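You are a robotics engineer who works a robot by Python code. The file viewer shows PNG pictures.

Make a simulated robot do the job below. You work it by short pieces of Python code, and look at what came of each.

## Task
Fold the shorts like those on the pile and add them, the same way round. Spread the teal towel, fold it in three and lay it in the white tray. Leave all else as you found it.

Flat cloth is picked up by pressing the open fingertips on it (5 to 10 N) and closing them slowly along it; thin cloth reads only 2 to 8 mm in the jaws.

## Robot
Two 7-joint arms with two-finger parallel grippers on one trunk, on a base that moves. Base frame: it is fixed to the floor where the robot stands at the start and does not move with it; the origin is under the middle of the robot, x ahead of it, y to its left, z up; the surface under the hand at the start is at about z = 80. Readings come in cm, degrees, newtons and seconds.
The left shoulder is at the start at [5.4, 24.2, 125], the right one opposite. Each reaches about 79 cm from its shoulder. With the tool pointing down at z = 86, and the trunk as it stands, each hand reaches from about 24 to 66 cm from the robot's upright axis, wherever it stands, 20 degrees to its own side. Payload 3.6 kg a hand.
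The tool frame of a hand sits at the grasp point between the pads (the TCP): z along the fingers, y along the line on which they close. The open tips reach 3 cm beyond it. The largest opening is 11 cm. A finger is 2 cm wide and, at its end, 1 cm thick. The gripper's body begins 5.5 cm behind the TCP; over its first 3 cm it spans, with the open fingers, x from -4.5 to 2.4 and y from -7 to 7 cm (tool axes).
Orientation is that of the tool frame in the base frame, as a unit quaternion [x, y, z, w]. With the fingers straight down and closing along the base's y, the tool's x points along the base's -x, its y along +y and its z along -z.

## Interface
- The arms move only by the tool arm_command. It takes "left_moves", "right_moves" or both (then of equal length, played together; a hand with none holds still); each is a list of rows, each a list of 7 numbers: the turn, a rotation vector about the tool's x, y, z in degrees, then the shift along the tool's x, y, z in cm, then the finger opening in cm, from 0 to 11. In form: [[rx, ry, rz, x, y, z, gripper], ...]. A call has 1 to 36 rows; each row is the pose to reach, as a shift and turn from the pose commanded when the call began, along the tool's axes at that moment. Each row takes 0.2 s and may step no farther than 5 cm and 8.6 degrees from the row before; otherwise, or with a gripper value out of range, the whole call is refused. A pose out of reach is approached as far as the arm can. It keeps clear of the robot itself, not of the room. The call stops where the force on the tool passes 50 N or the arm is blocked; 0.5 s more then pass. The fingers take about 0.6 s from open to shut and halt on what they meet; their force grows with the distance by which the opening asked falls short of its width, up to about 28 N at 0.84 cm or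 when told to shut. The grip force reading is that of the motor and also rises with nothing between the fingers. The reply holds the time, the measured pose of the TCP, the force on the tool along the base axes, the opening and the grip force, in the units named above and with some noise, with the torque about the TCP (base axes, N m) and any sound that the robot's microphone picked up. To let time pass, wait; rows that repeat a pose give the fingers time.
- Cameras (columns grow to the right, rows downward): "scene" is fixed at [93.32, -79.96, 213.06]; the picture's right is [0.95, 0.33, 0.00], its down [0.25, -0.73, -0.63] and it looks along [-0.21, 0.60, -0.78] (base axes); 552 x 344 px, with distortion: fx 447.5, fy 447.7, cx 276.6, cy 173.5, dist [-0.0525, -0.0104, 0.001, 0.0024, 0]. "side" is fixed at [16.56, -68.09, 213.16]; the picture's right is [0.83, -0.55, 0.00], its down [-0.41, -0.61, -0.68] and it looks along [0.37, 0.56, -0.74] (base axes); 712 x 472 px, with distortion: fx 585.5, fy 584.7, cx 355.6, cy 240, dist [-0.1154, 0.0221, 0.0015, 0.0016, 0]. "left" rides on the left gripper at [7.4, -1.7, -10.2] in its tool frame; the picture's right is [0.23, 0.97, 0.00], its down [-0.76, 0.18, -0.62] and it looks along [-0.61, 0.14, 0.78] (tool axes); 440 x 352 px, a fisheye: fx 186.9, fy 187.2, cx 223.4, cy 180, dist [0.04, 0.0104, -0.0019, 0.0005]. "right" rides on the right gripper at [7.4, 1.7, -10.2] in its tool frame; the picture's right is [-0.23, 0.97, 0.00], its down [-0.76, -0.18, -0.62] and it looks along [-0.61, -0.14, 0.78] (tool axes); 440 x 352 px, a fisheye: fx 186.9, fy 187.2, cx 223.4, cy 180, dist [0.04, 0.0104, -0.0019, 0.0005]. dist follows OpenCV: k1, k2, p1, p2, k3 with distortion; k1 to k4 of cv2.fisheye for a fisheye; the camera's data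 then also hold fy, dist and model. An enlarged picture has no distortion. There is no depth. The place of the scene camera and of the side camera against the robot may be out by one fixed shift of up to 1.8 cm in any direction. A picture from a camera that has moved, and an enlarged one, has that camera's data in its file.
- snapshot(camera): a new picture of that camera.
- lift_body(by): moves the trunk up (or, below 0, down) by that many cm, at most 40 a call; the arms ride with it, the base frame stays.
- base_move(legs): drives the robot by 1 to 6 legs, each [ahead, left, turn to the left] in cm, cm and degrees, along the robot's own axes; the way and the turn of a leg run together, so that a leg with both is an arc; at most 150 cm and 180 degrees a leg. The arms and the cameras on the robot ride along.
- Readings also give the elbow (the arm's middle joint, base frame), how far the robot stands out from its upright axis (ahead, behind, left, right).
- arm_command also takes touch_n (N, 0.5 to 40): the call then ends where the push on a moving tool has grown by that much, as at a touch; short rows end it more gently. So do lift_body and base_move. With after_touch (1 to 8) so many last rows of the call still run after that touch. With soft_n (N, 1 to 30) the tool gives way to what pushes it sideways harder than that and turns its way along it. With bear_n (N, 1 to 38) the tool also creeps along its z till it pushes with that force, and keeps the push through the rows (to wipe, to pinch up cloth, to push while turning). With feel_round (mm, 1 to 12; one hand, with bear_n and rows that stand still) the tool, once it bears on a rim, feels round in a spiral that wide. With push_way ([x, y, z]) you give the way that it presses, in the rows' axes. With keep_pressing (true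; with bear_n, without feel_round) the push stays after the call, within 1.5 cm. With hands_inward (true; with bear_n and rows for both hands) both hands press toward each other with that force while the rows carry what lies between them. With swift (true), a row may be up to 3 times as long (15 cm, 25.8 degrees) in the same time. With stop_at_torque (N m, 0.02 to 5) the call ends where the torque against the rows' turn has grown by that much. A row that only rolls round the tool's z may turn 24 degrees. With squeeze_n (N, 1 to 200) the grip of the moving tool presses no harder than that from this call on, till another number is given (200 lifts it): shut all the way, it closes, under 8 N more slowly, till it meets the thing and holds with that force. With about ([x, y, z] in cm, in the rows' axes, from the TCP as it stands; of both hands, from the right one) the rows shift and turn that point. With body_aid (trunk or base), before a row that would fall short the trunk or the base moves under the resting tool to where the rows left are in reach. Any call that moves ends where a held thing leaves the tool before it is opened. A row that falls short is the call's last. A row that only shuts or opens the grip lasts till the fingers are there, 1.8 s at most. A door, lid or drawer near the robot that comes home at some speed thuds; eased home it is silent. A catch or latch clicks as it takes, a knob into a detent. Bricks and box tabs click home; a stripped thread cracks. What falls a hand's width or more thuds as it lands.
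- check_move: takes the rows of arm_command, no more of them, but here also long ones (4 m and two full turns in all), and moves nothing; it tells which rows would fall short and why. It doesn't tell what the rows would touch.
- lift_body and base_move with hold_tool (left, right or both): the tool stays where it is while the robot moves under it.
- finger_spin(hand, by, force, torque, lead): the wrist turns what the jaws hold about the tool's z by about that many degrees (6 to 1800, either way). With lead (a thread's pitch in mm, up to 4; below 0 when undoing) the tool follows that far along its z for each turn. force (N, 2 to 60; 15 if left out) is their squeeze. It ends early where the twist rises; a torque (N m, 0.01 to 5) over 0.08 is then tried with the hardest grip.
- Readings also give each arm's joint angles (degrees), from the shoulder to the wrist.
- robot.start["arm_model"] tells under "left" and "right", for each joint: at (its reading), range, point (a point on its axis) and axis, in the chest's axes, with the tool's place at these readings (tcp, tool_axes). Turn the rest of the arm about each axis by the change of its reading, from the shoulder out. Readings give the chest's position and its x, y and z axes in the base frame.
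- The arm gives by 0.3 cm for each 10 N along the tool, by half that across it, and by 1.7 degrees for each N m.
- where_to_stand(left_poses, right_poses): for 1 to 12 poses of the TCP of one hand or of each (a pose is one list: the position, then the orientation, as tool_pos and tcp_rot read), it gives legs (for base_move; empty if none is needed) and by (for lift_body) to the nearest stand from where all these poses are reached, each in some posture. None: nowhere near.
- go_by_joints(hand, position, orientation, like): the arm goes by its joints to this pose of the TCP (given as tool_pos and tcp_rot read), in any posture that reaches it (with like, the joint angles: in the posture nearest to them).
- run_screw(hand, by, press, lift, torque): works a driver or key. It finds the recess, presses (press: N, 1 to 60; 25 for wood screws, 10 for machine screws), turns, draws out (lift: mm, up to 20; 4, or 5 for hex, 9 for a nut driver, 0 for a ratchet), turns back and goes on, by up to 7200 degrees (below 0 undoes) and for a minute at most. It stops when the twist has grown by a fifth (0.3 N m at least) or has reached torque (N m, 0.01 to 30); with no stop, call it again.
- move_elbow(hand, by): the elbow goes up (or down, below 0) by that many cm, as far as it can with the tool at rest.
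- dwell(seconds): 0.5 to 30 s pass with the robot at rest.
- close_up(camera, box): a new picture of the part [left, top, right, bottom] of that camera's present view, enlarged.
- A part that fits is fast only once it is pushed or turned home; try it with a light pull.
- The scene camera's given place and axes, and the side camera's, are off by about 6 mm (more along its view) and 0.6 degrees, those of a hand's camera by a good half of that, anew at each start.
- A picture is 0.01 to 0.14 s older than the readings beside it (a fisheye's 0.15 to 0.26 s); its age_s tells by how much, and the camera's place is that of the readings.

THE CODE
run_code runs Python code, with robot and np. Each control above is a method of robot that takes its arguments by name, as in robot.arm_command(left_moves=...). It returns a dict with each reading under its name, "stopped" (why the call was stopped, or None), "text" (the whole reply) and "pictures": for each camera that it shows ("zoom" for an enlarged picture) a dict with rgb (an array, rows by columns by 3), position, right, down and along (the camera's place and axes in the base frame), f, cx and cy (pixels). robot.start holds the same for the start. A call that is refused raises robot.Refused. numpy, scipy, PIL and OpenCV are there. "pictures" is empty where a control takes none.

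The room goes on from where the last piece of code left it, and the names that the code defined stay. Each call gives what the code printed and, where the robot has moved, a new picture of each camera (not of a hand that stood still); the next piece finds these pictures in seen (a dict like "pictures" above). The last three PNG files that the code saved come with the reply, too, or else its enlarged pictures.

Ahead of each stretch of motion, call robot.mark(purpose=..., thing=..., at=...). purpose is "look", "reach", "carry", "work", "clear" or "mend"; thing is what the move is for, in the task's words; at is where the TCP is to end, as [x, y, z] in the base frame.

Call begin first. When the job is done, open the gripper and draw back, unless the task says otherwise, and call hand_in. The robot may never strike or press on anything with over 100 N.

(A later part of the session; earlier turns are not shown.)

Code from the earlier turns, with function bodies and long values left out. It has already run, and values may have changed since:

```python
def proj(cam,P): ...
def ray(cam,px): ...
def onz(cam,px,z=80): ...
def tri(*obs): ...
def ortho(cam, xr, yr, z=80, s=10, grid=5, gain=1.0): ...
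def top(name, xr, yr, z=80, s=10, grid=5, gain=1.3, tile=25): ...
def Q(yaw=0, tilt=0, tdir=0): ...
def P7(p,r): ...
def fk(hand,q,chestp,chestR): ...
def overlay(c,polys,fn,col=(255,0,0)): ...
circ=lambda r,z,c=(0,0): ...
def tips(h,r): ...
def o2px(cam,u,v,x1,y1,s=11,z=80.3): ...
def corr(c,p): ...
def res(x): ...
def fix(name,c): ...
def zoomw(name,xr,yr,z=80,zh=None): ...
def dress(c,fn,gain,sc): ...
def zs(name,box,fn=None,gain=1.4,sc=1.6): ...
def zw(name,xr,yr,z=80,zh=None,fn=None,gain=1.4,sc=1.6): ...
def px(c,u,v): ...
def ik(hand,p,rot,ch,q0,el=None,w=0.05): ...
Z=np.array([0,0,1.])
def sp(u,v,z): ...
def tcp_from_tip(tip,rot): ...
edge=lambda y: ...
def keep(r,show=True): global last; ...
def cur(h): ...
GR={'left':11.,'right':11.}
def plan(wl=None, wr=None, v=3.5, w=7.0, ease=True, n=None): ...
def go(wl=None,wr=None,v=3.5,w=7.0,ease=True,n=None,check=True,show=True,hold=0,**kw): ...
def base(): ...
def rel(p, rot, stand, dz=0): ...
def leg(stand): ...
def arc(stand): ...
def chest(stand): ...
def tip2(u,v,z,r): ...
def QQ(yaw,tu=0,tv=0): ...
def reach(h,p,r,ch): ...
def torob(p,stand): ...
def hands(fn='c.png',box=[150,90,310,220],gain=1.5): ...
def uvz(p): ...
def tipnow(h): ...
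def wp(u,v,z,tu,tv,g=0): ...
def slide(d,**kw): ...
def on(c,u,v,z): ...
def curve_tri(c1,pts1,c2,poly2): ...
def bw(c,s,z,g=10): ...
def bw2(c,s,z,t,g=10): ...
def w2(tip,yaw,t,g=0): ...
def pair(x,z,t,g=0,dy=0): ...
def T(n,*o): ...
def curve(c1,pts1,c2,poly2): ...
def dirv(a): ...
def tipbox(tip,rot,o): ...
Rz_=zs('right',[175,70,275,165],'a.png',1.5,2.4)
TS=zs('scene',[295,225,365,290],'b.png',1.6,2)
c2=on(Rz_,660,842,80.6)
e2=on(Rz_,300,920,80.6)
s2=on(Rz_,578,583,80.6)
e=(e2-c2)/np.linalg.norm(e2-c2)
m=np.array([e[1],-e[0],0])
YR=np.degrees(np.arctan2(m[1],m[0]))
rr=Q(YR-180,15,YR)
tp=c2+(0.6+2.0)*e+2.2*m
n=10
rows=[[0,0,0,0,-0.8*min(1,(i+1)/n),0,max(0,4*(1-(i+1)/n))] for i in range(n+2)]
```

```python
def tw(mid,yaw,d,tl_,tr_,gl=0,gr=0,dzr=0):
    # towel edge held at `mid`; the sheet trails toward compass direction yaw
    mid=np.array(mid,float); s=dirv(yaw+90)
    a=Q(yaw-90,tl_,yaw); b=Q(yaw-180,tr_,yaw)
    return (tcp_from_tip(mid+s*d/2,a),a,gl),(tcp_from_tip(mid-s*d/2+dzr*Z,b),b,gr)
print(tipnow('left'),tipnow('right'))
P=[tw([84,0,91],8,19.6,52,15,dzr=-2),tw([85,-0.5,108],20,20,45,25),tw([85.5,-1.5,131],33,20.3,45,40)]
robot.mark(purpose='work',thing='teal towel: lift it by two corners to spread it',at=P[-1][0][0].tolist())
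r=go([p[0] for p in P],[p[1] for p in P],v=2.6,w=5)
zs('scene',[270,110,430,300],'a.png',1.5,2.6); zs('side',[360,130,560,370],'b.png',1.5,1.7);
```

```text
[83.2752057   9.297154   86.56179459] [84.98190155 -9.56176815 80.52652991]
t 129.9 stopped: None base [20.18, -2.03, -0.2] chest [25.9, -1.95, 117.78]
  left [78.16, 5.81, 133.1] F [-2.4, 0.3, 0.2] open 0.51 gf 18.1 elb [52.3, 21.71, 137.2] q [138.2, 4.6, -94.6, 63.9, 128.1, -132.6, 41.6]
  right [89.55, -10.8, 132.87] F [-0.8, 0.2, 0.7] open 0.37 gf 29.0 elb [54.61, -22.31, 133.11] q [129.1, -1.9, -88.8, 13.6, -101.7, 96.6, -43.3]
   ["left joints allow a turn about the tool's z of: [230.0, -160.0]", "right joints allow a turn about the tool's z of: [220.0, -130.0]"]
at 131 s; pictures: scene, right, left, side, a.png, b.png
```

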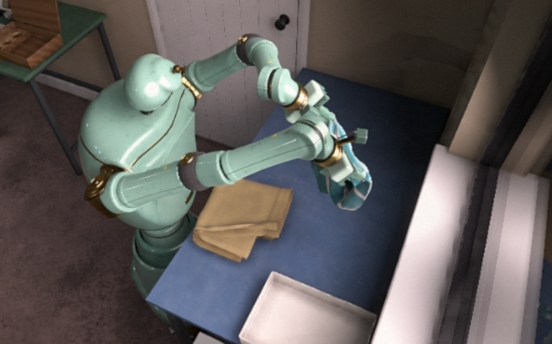

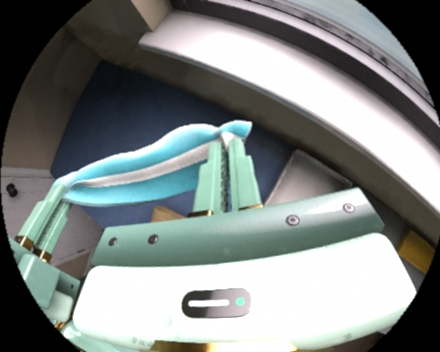

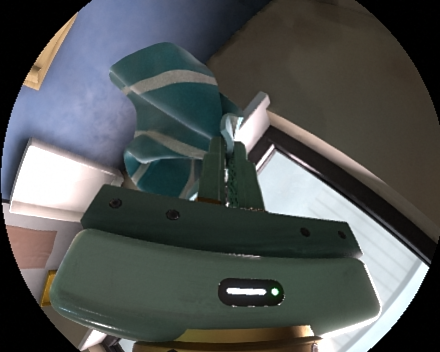

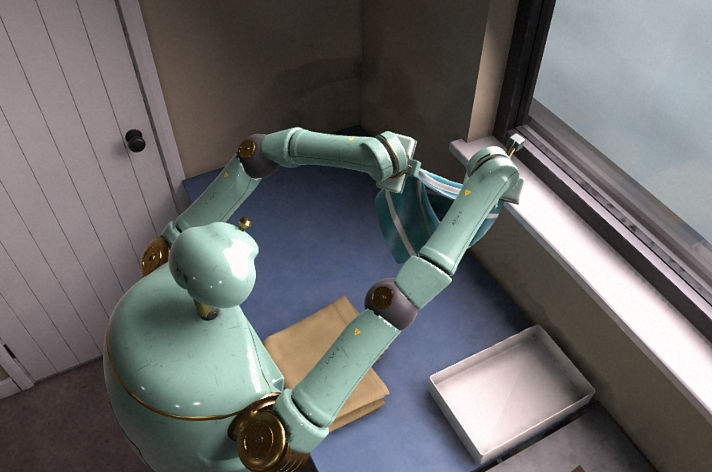

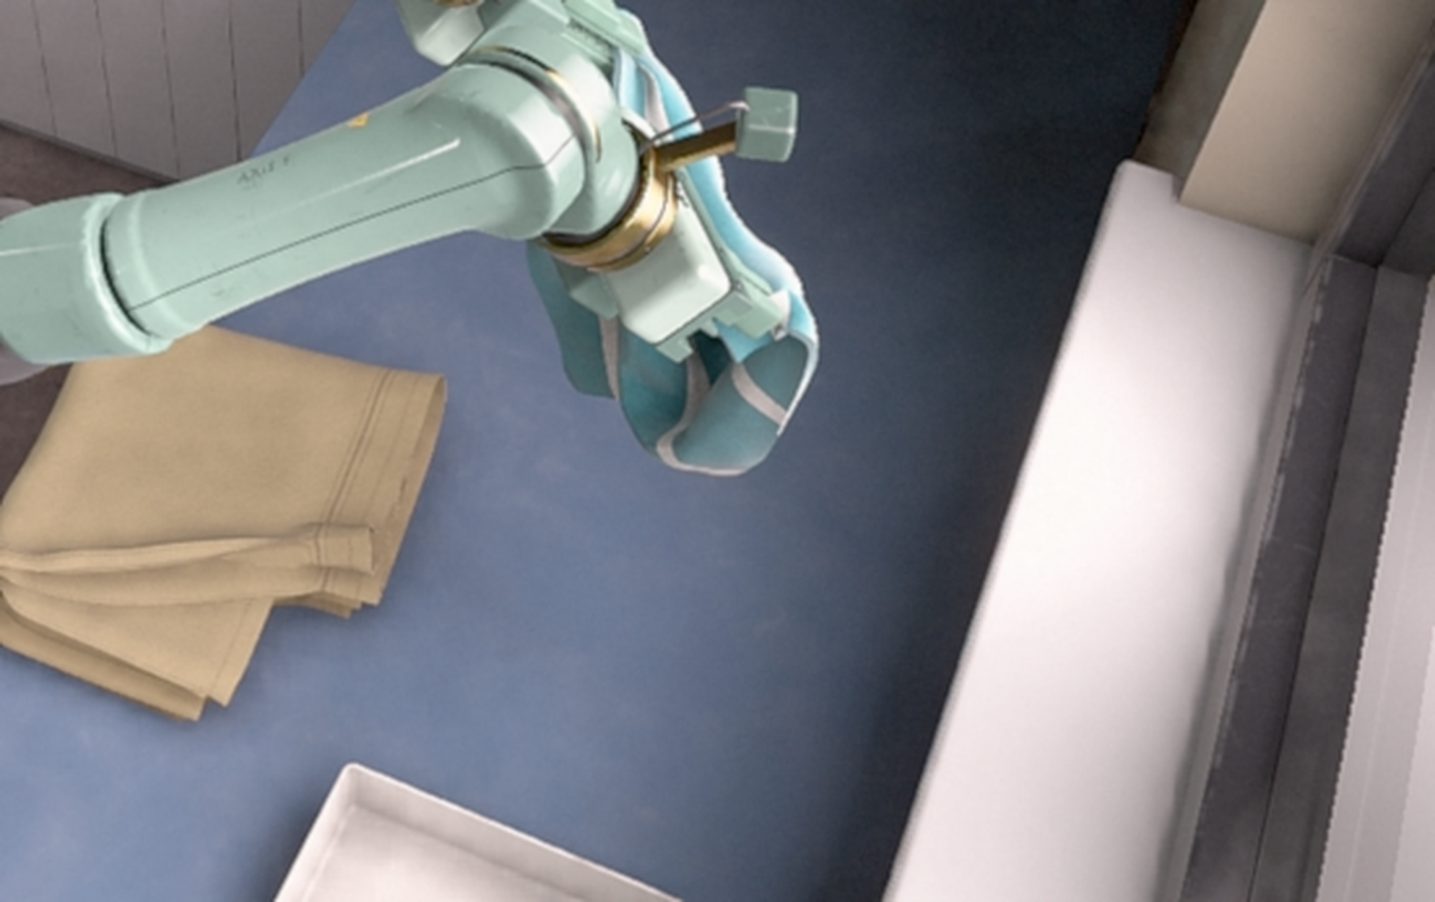

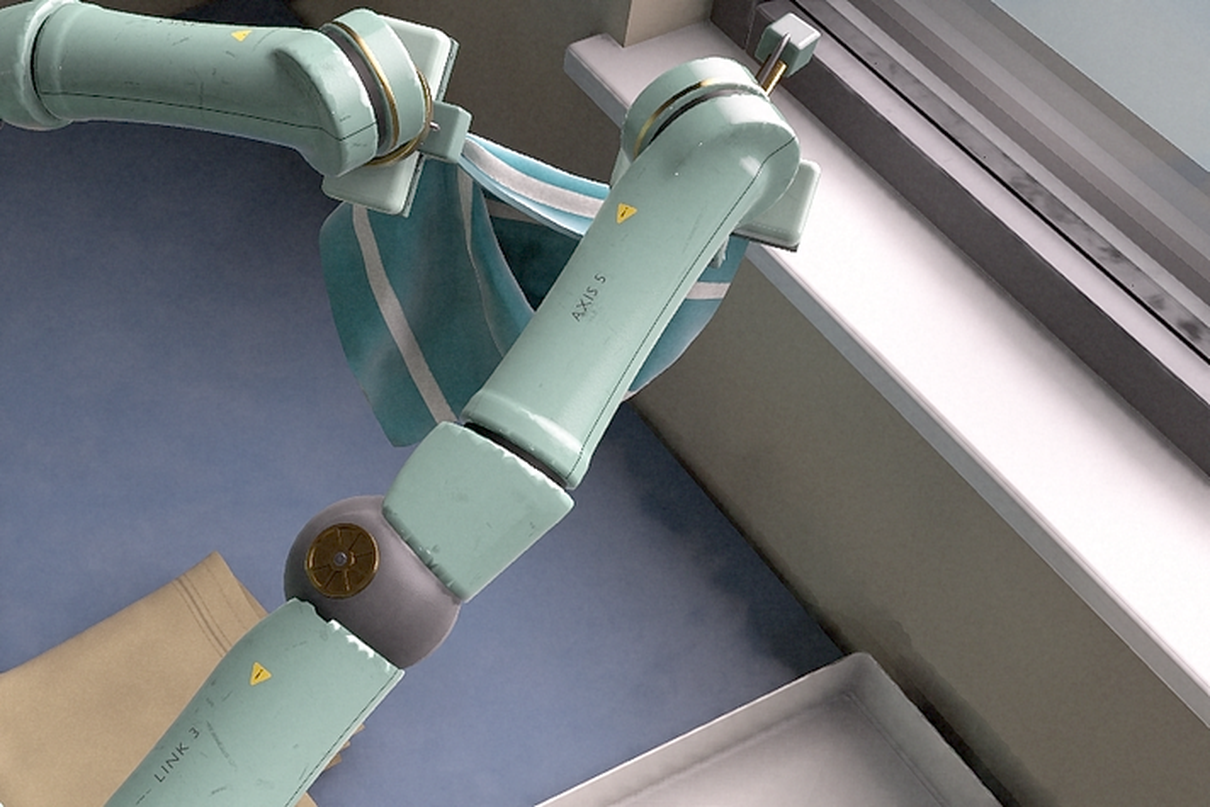

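```python
zs('left',[180,90,280,190],'a.png',2.0,2.4); zs('left',[90,20,290,220],'b.png',1.8,2.4); zs('right',[20,120,150,250],'c.png',1.0,2.2);
```

```text
at 131 s; pictures: a.png, b.png, c.png
```

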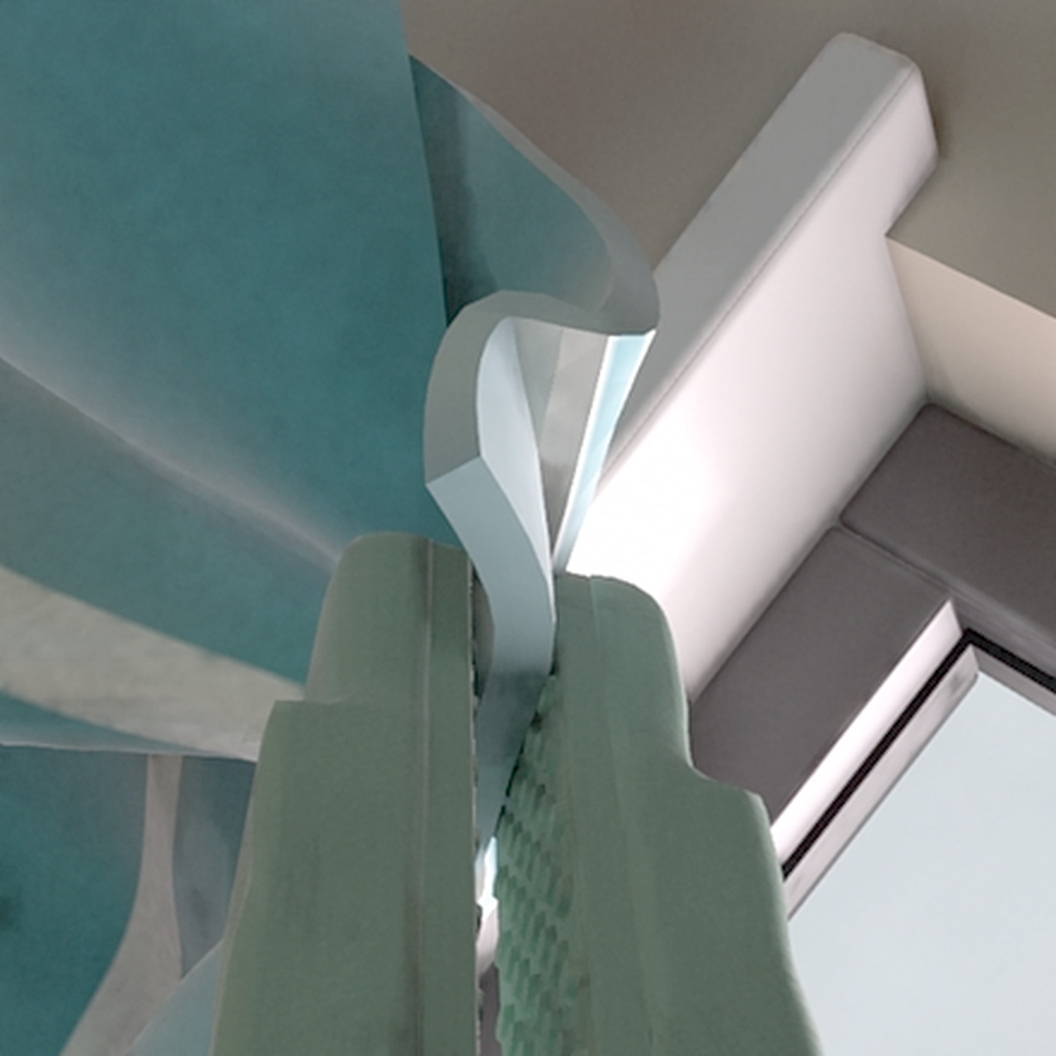

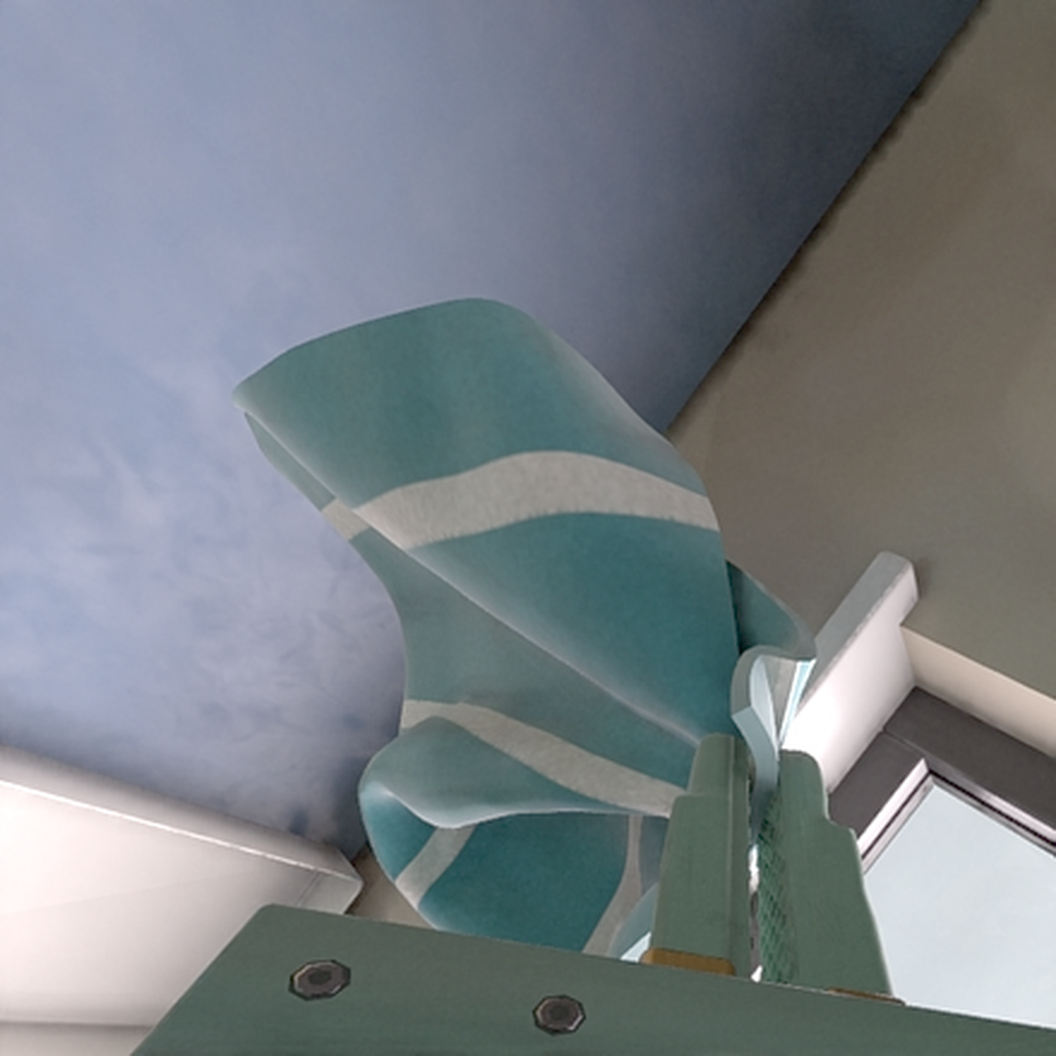

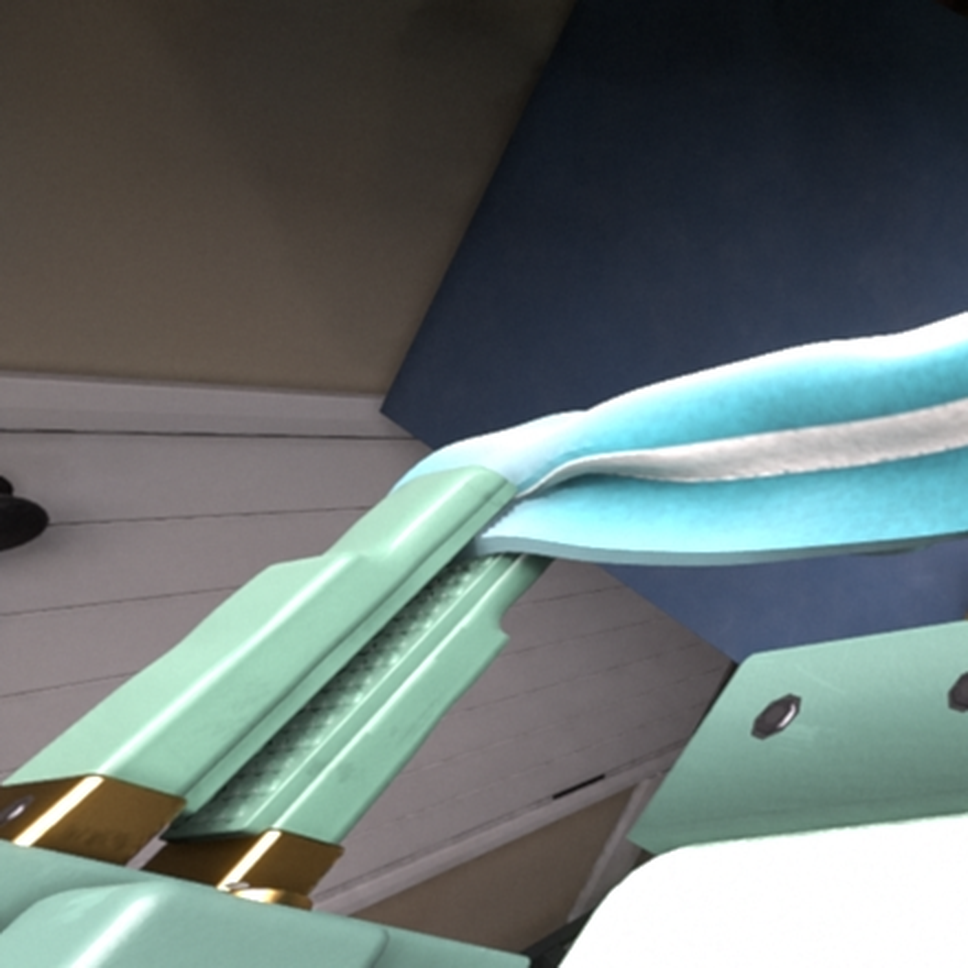

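```python
P=[tw([88,-1,113],22,20,52,30),tw([87,0,98],12,19.7,62,22),tw([84.5,0,87],6,19.3,68,15)]
robot.mark(purpose='mend',thing='teal towel: free the fold caught in the left jaw',at=P[-1][0][0].tolist())
r=go([p[0] for p in P],[p[1] for p in P],v=2.8,w=5)
zs('left',[130,50,310,220],'a.png',1.9,2.2); zs('scene',[290,170,400,290],'b.png',1.5,2.2); zs('side',[380,230,520,370],'c.png',1.5,1.7);
```

```text
t 136.1 stopped: None base [20.18, -2.03, -0.2] chest [25.89, -1.95, 117.83]
  left [80.62, 9.32, 88.12] F [-3.4, 0.3, 0.3] open 0.51 gf 17.0 elb [57.2, 31.11, 110.9] q [88.9, 21.2, -119.6, 96.9, 31.2, -92.9, 56.6]
  right [84.57, -9.66, 89.92] F [-0.8, 0.3, 0.4] open 0.37 gf 27.9 elb [58.72, -29.3, 113.7] q [92.6, 11.0, -97.5, 58.9, -124.8, 81.3, 21.9]
   ["left joints allow a turn about the tool's z of: [250.0, -210.0]", "right joints allow a turn about the tool's z of: [160.0, -200.0]"]
at 136 s; pictures: scene, right, left, side, a.png, b.png, c.png
```

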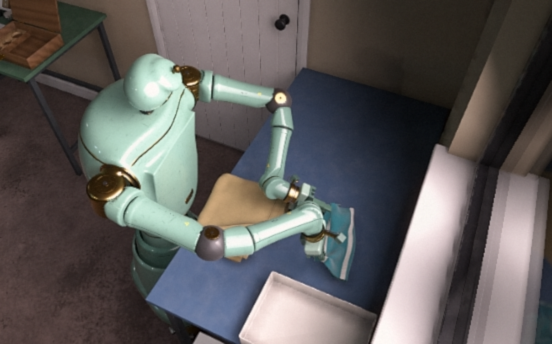

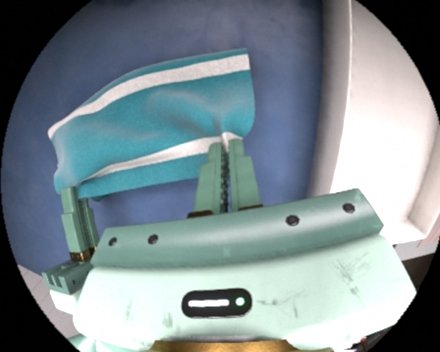

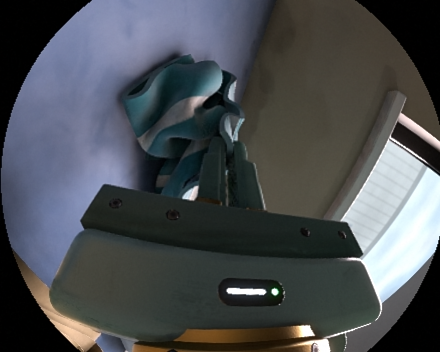

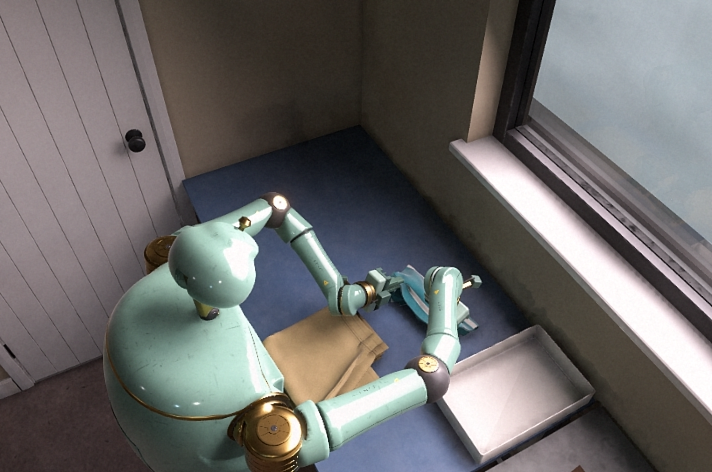

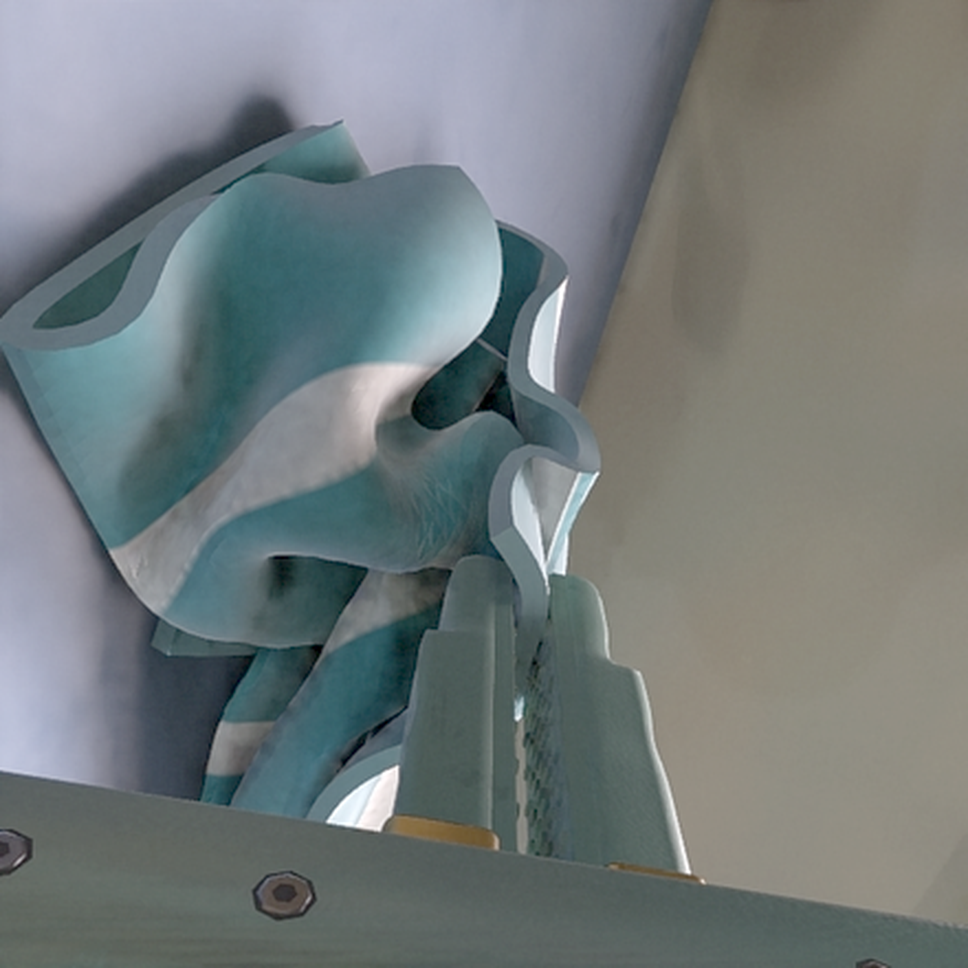

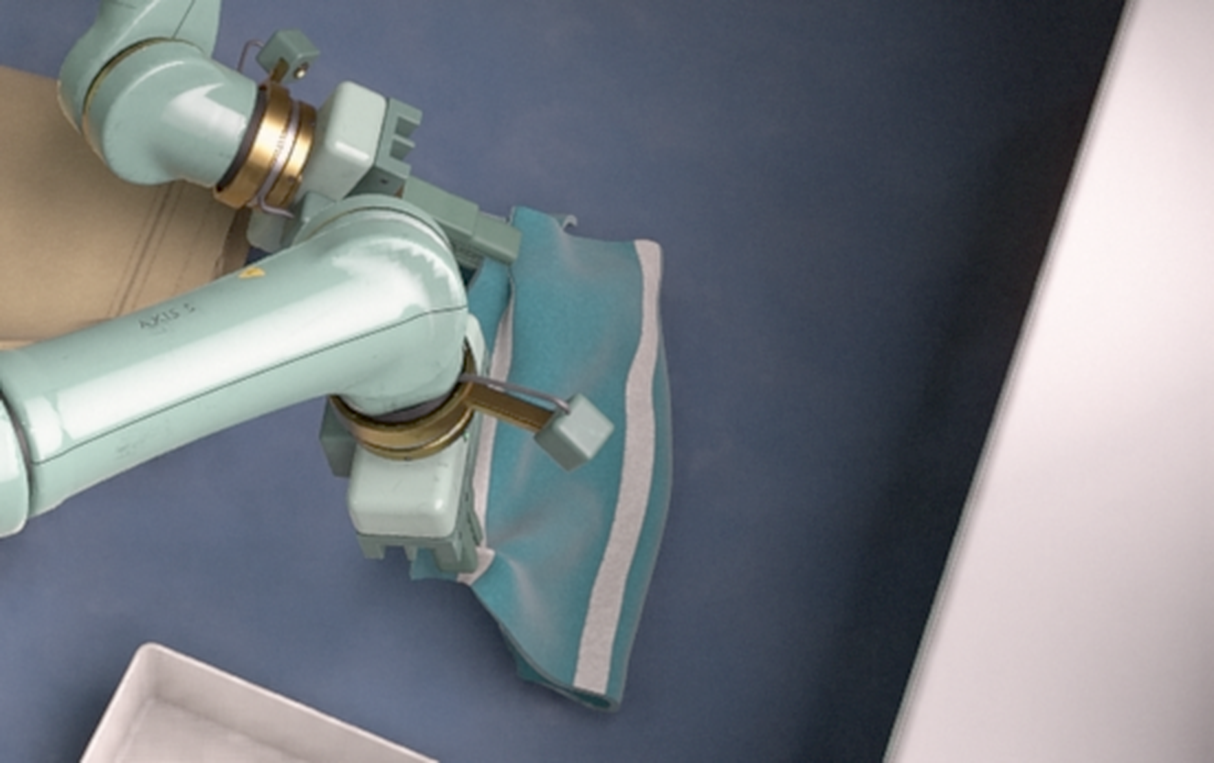

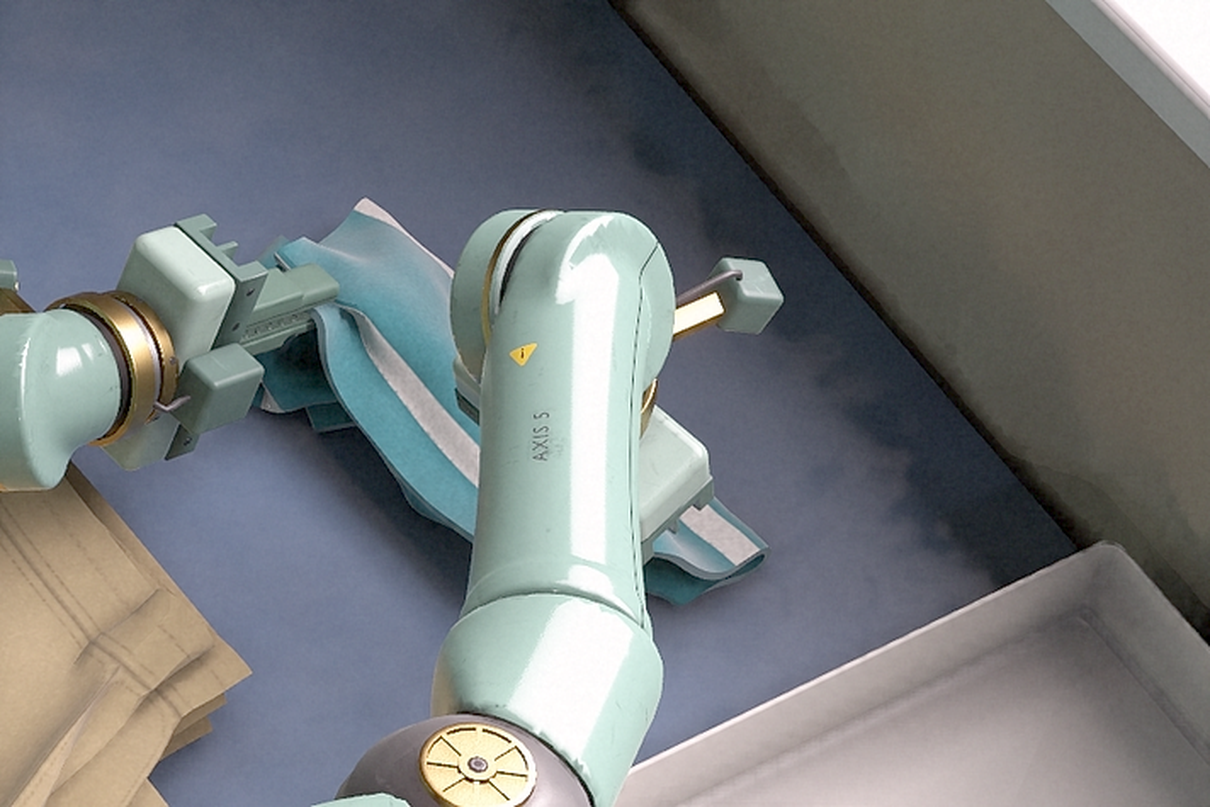

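```python
sg=np.sign(cur('left')[1].as_matrix()[2,1]); print(sg)
rows=[[0,0,0,0,sg*0.4,0,2.0],[0,0,0,0,sg*0.5,0,2.0]]
keep(robot.arm_command(left_moves=rows)); GR['left']=2.0
Lz_=zs('left',[160,70,290,200],'a.png',2.0,2.4); Rz_=zs('right',[35,130,135,230],'b.png',1.5,2); A=zs('side',[395,255,455,315],'c.png',1.6,1.5)
```

```text
1.0
t 136.6 stopped: None base [20.18, -2.03, -0.2] chest [25.89, -1.95, 117.83]
  left [80.78, 9.34, 88.51] F [-3.7, 0.6, 0.1] open 2.01 gf 0.1 elb [57.19, 31.21, 111.19] q [89.4, 21.4, -119.3, 97.1, 31.6, -92.7, 56.0]
  right [84.57, -9.66, 89.92] F [-0.8, 0.5, 0.5] open 0.37 gf 27.8 elb [58.72, -29.3, 113.7] q [92.6, 11.0, -97.5, 58.9, -124.8, 81.2, 21.9]
   ["left joints allow a turn about the tool's z of: [250.0, -210.0]"]
at 137 s; pictures: scene, left, side, a.png, b.png, c.png
```

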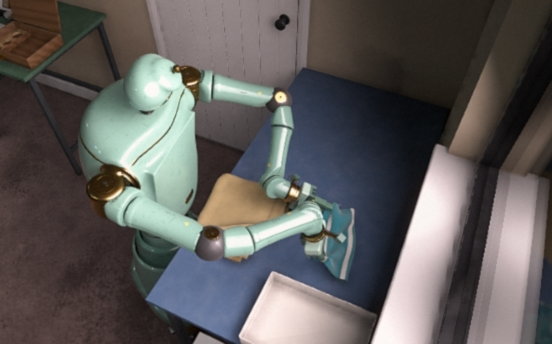

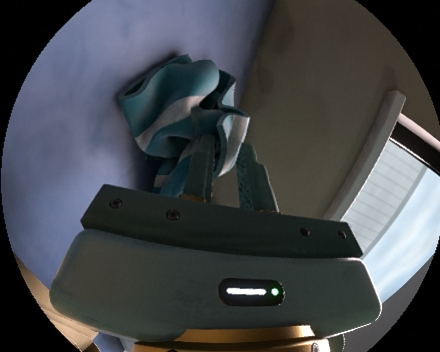

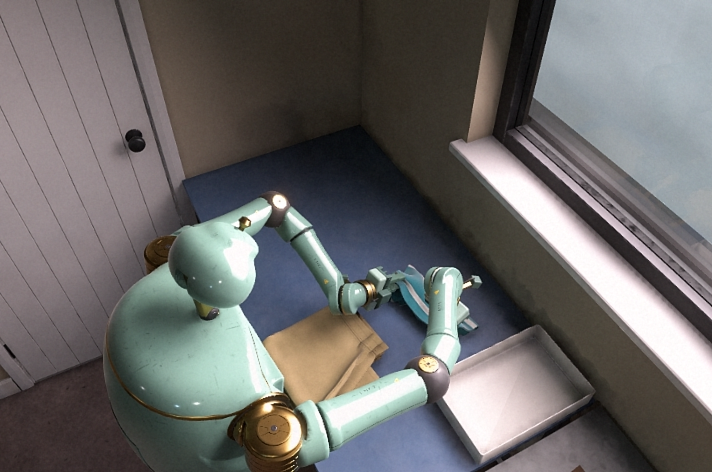

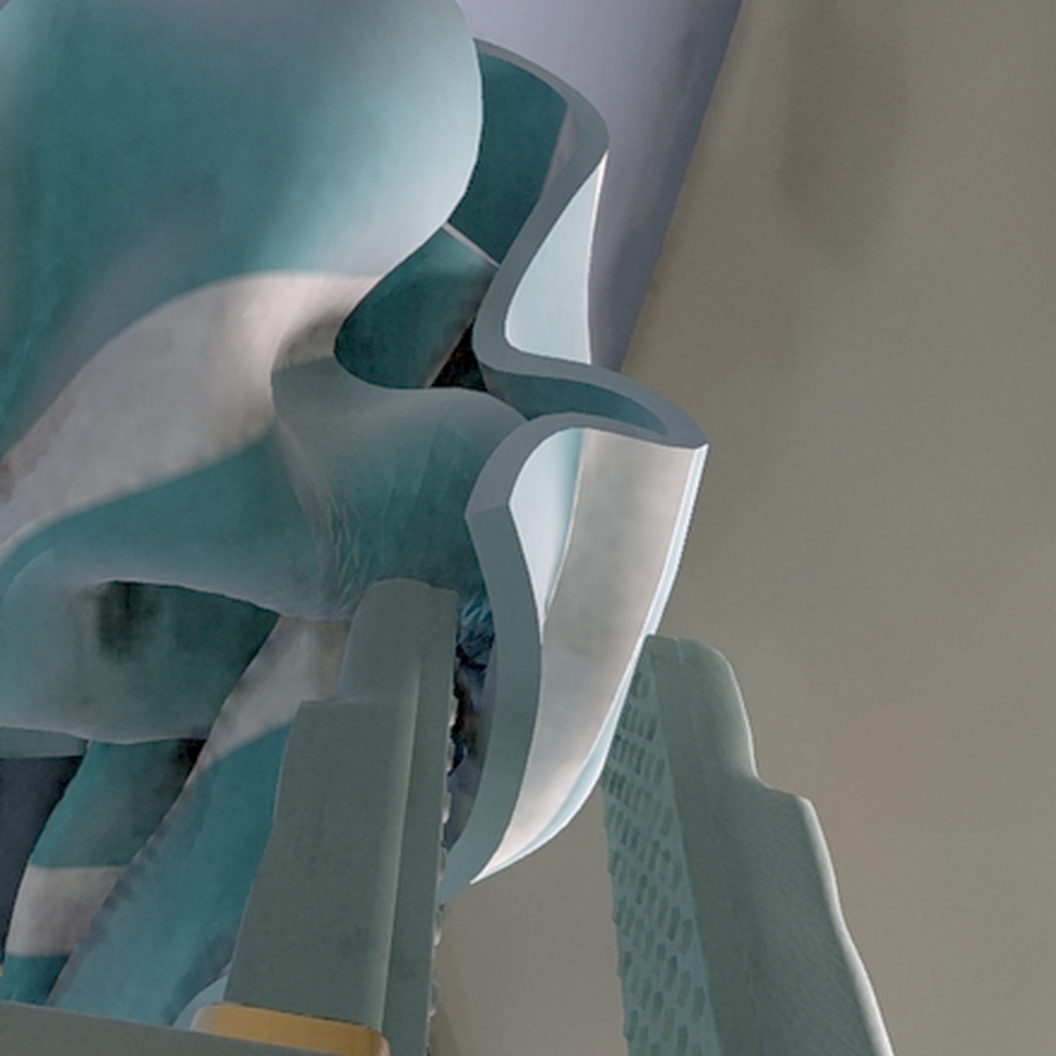

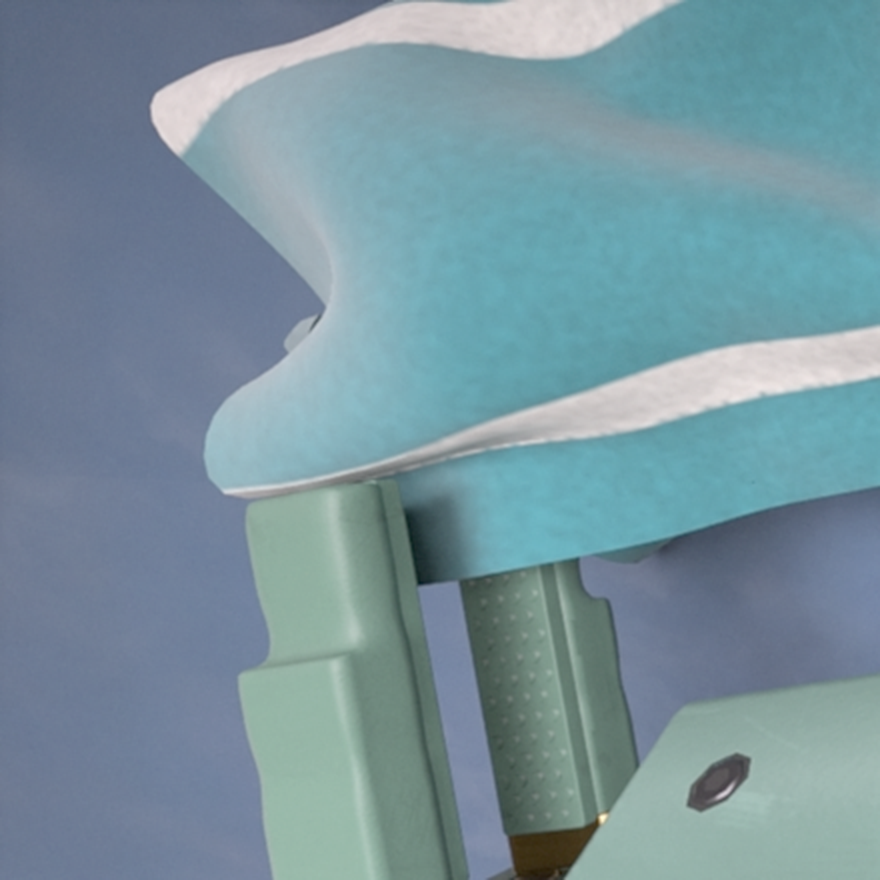

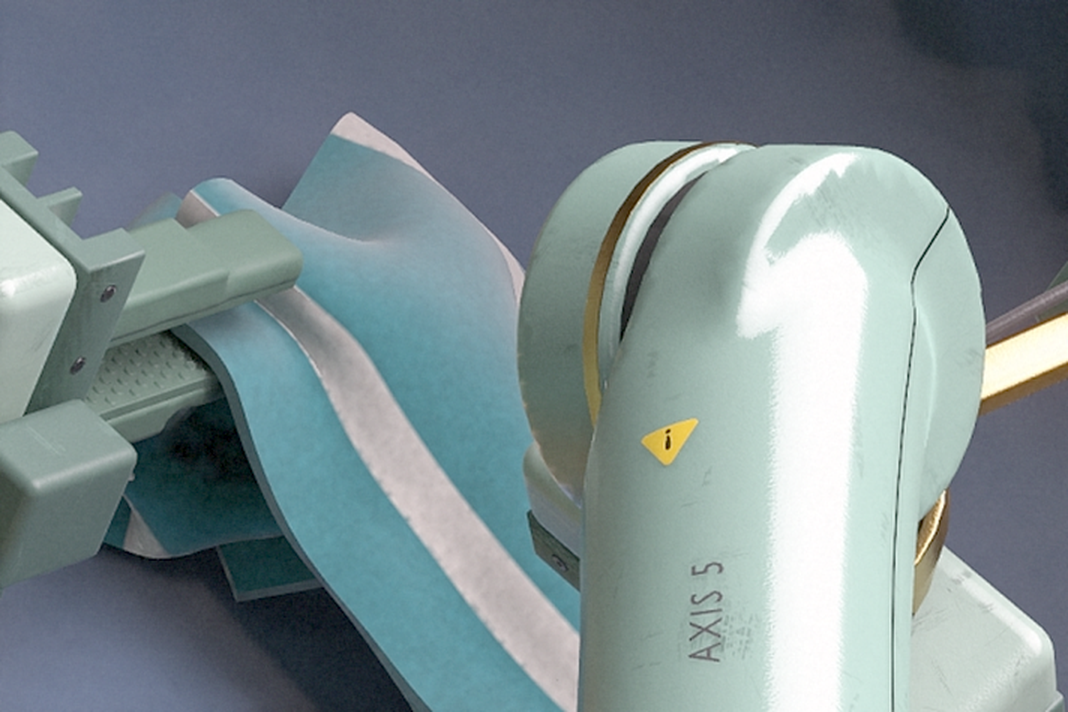

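```python
p,r=cur('left'); zt=r.as_matrix()[:,2]
go([(p-0.7*zt+0.2*Z+[0,0.3,0],r,2.0),(p-0.8*zt+1.8*Z+[0,0.6,0],r,2.0)],None,v=0.9)
Lz_=zs('left',[160,70,290,200],'a.png',2.0,2.4); A=zs('side',[395,255,455,315],'c.png',1.6,1.5)
```

```text
t 138.1 stopped: None base [20.18, -2.03, -0.2] chest [25.87, -1.96, 117.9]
  left [80.04, 9.82, 90.7] F [-3.6, 0.3, 0.2] open 2.01 gf 0.0 elb [57.12, 32.3, 112.6] q [91.8, 23.6, -118.7, 101.9, 34.0, -95.2, 55.8]
  right [84.57, -9.65, 89.92] F [-0.7, 0.2, 0.6] open 0.37 gf 28.0 elb [58.61, -29.29, 113.69] q [92.4, 10.9, -97.5, 58.7, -124.8, 81.2, 21.9]
   ["left joints allow a turn about the tool's z of: [250.0, -210.0]"]
at 138 s; pictures: scene, left, side, a.png, c.png
```

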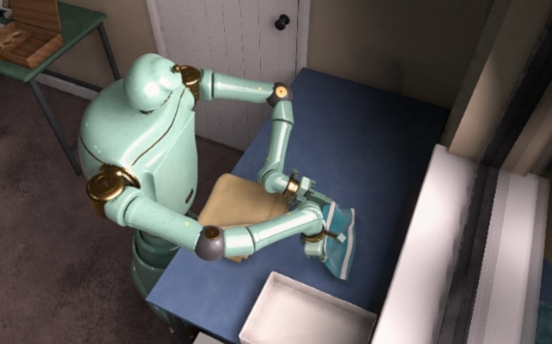

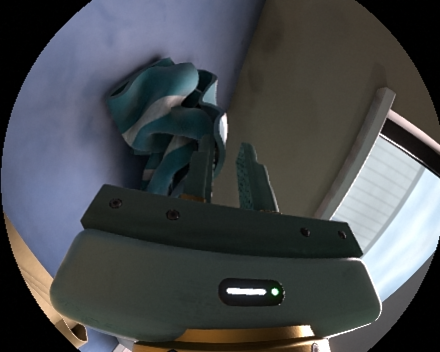

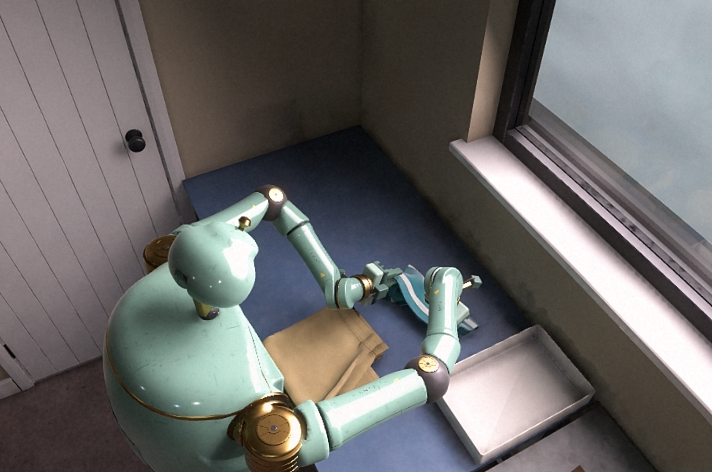

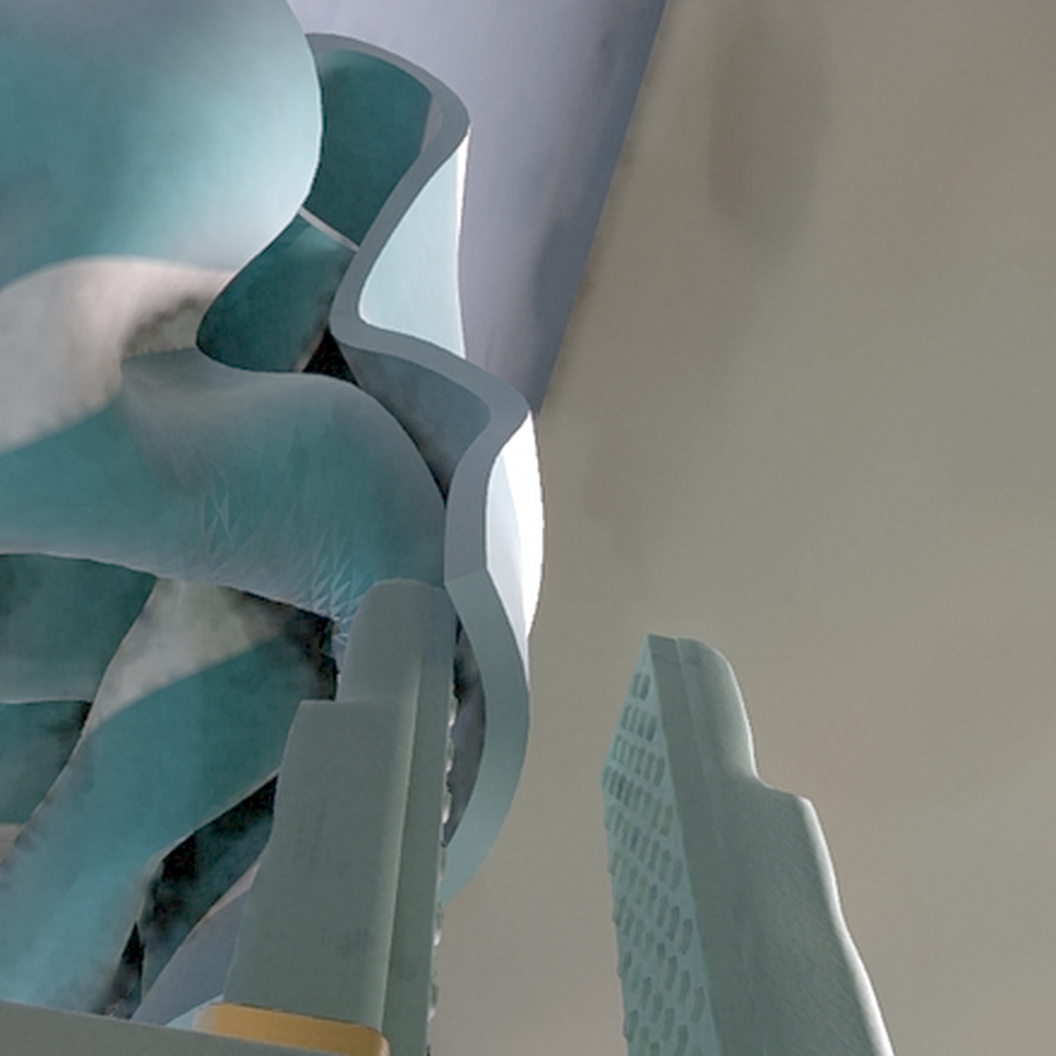

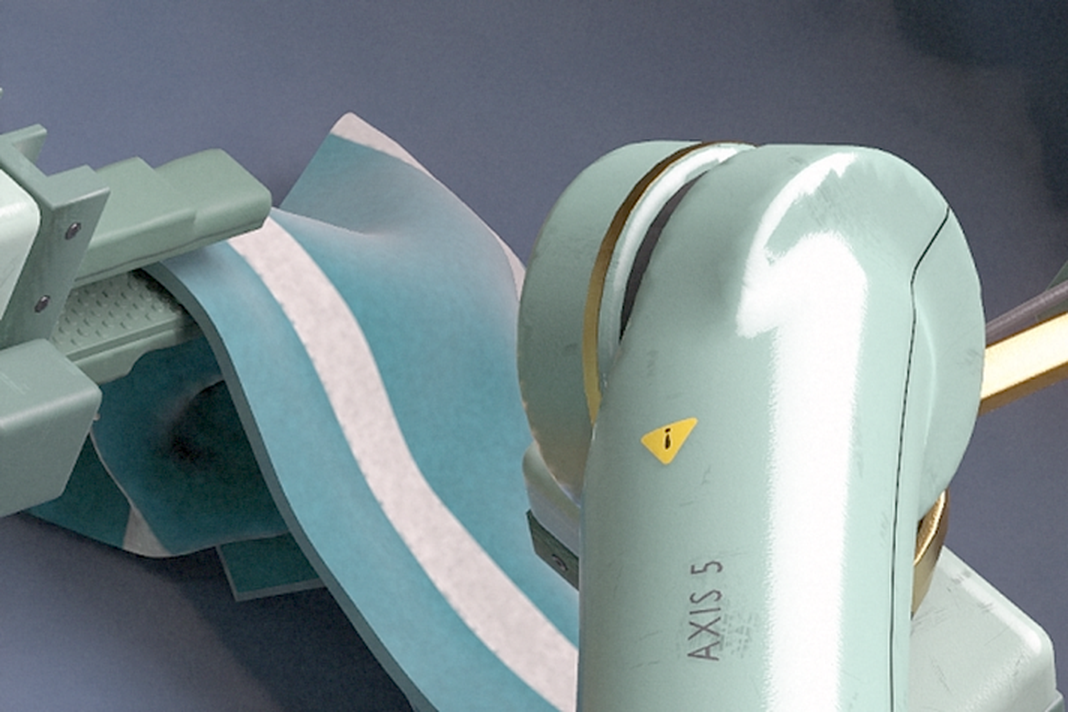

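```python
rows=[[0,0,0,0,-0.5,-0.1,0.8],[0,0,0,0,-0.7,-0.1,0],[0,0,0,0,-0.7,-0.1,0]]
keep(robot.arm_command(left_moves=rows)); GR['left']=0
Lz_=zs('left',[160,70,290,200],'a.png',2.0,2)
```

```text
t 138.7 stopped: None base [20.18, -2.03, -0.2] chest [25.87, -1.96, 117.9]
  left [79.69, 9.77, 90.06] F [-3.0, 1.0, -0.1] open 0.31 gf 27.8 elb [57.01, 32.23, 112.12] q [90.8, 23.5, -118.8, 101.9, 33.4, -95.7, 56.4]
  right [84.57, -9.67, 89.93] F [-0.8, 0.1, 0.4] open 0.37 gf 28.1 elb [58.61, -29.29, 113.69] q [92.4, 11.0, -97.5, 58.7, -124.8, 81.2, 21.9]
   ["left joints allow a turn about the tool's z of: [250.0, -210.0]"]
at 139 s; pictures: scene, left, side, a.png
```

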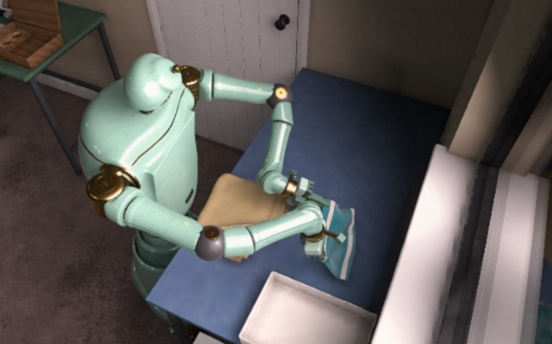

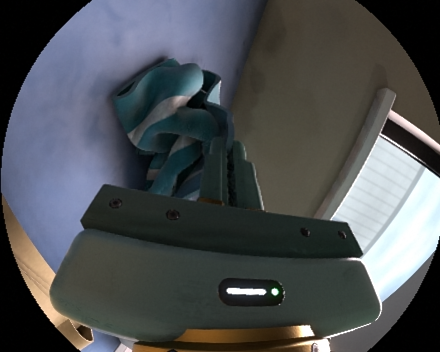

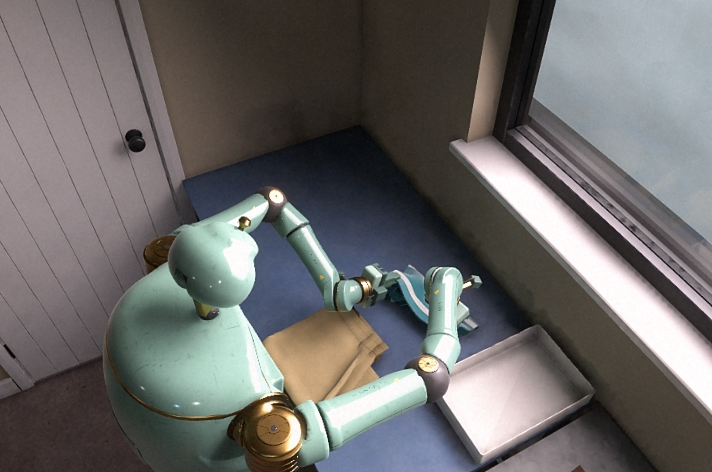

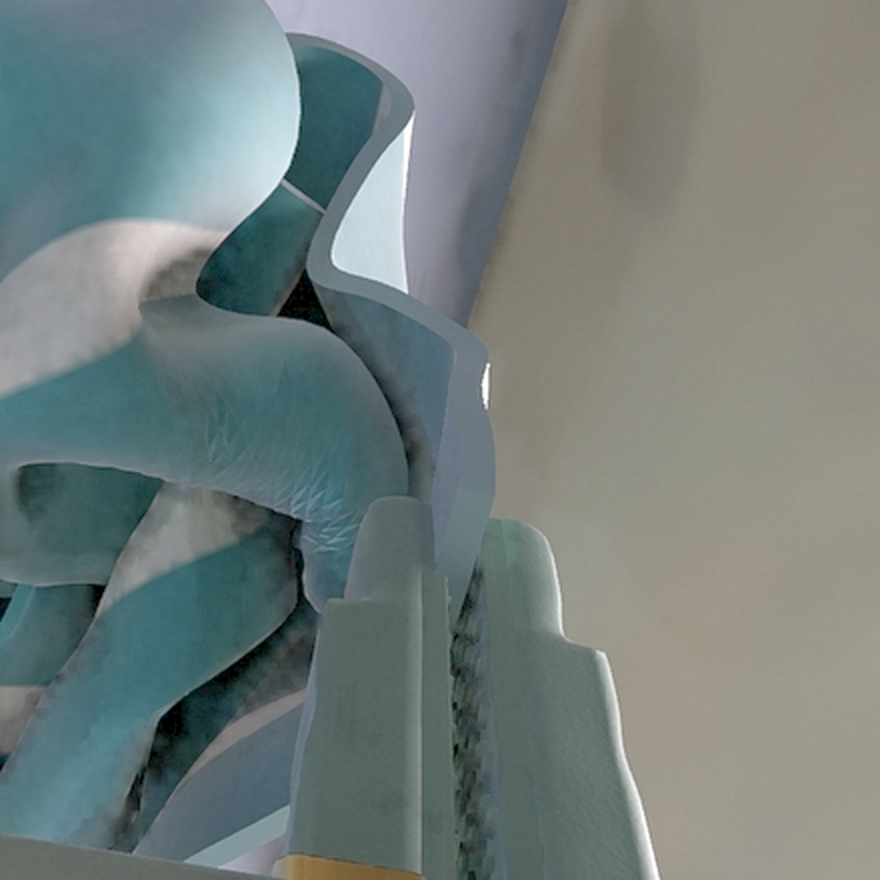

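```python
P=[tw([84.5,0,95],9,20,60,17,dzr=-0.5),tw([85,-0.5,110],20,20.5,48,27),tw([85,-1.5,130.5],33,20.8,45,41)]
robot.mark(purpose='work',thing='teal towel: lift it by two corners to spread it',at=P[-1][0][0].tolist())
r=go([p[0] for p in P],[p[1] for p in P],v=2.8,w=5)
TS=zs('scene',[270,110,430,300],'a.png',1.5,2.6); A=zs('side',[360,130,560,370],'b.png',1.5,1.7); Lz_=zs('left',[50,20,290,240],'c.png',1.8,2.2)
```

```text
t 143.3 stopped: None base [20.18, -2.03, -0.2] chest [25.89, -1.96, 117.82]
  left [77.4, 6.17, 132.63] F [-2.8, 0.4, 0.1] open 0.31 gf 27.4 elb [51.49, 22.71, 138.11] q [140.8, 6.4, -98.4, 68.5, 129.7, -128.8, 41.7]
  right [89.13, -11.31, 132.77] F [-1.1, 0.5, -0.1] open 0.37 gf 27.8 elb [55.11, -26.99, 132.89] q [127.7, 6.7, -84.0, 30.8, -106.8, 93.6, -32.8]
   ["left joints allow a turn about the tool's z of: [230.0, -160.0]", "right joints allow a turn about the tool's z of: [210.0, -140.0]"]
at 145 s; pictures: scene, right, left, side, a.png, b.png, c.png
```

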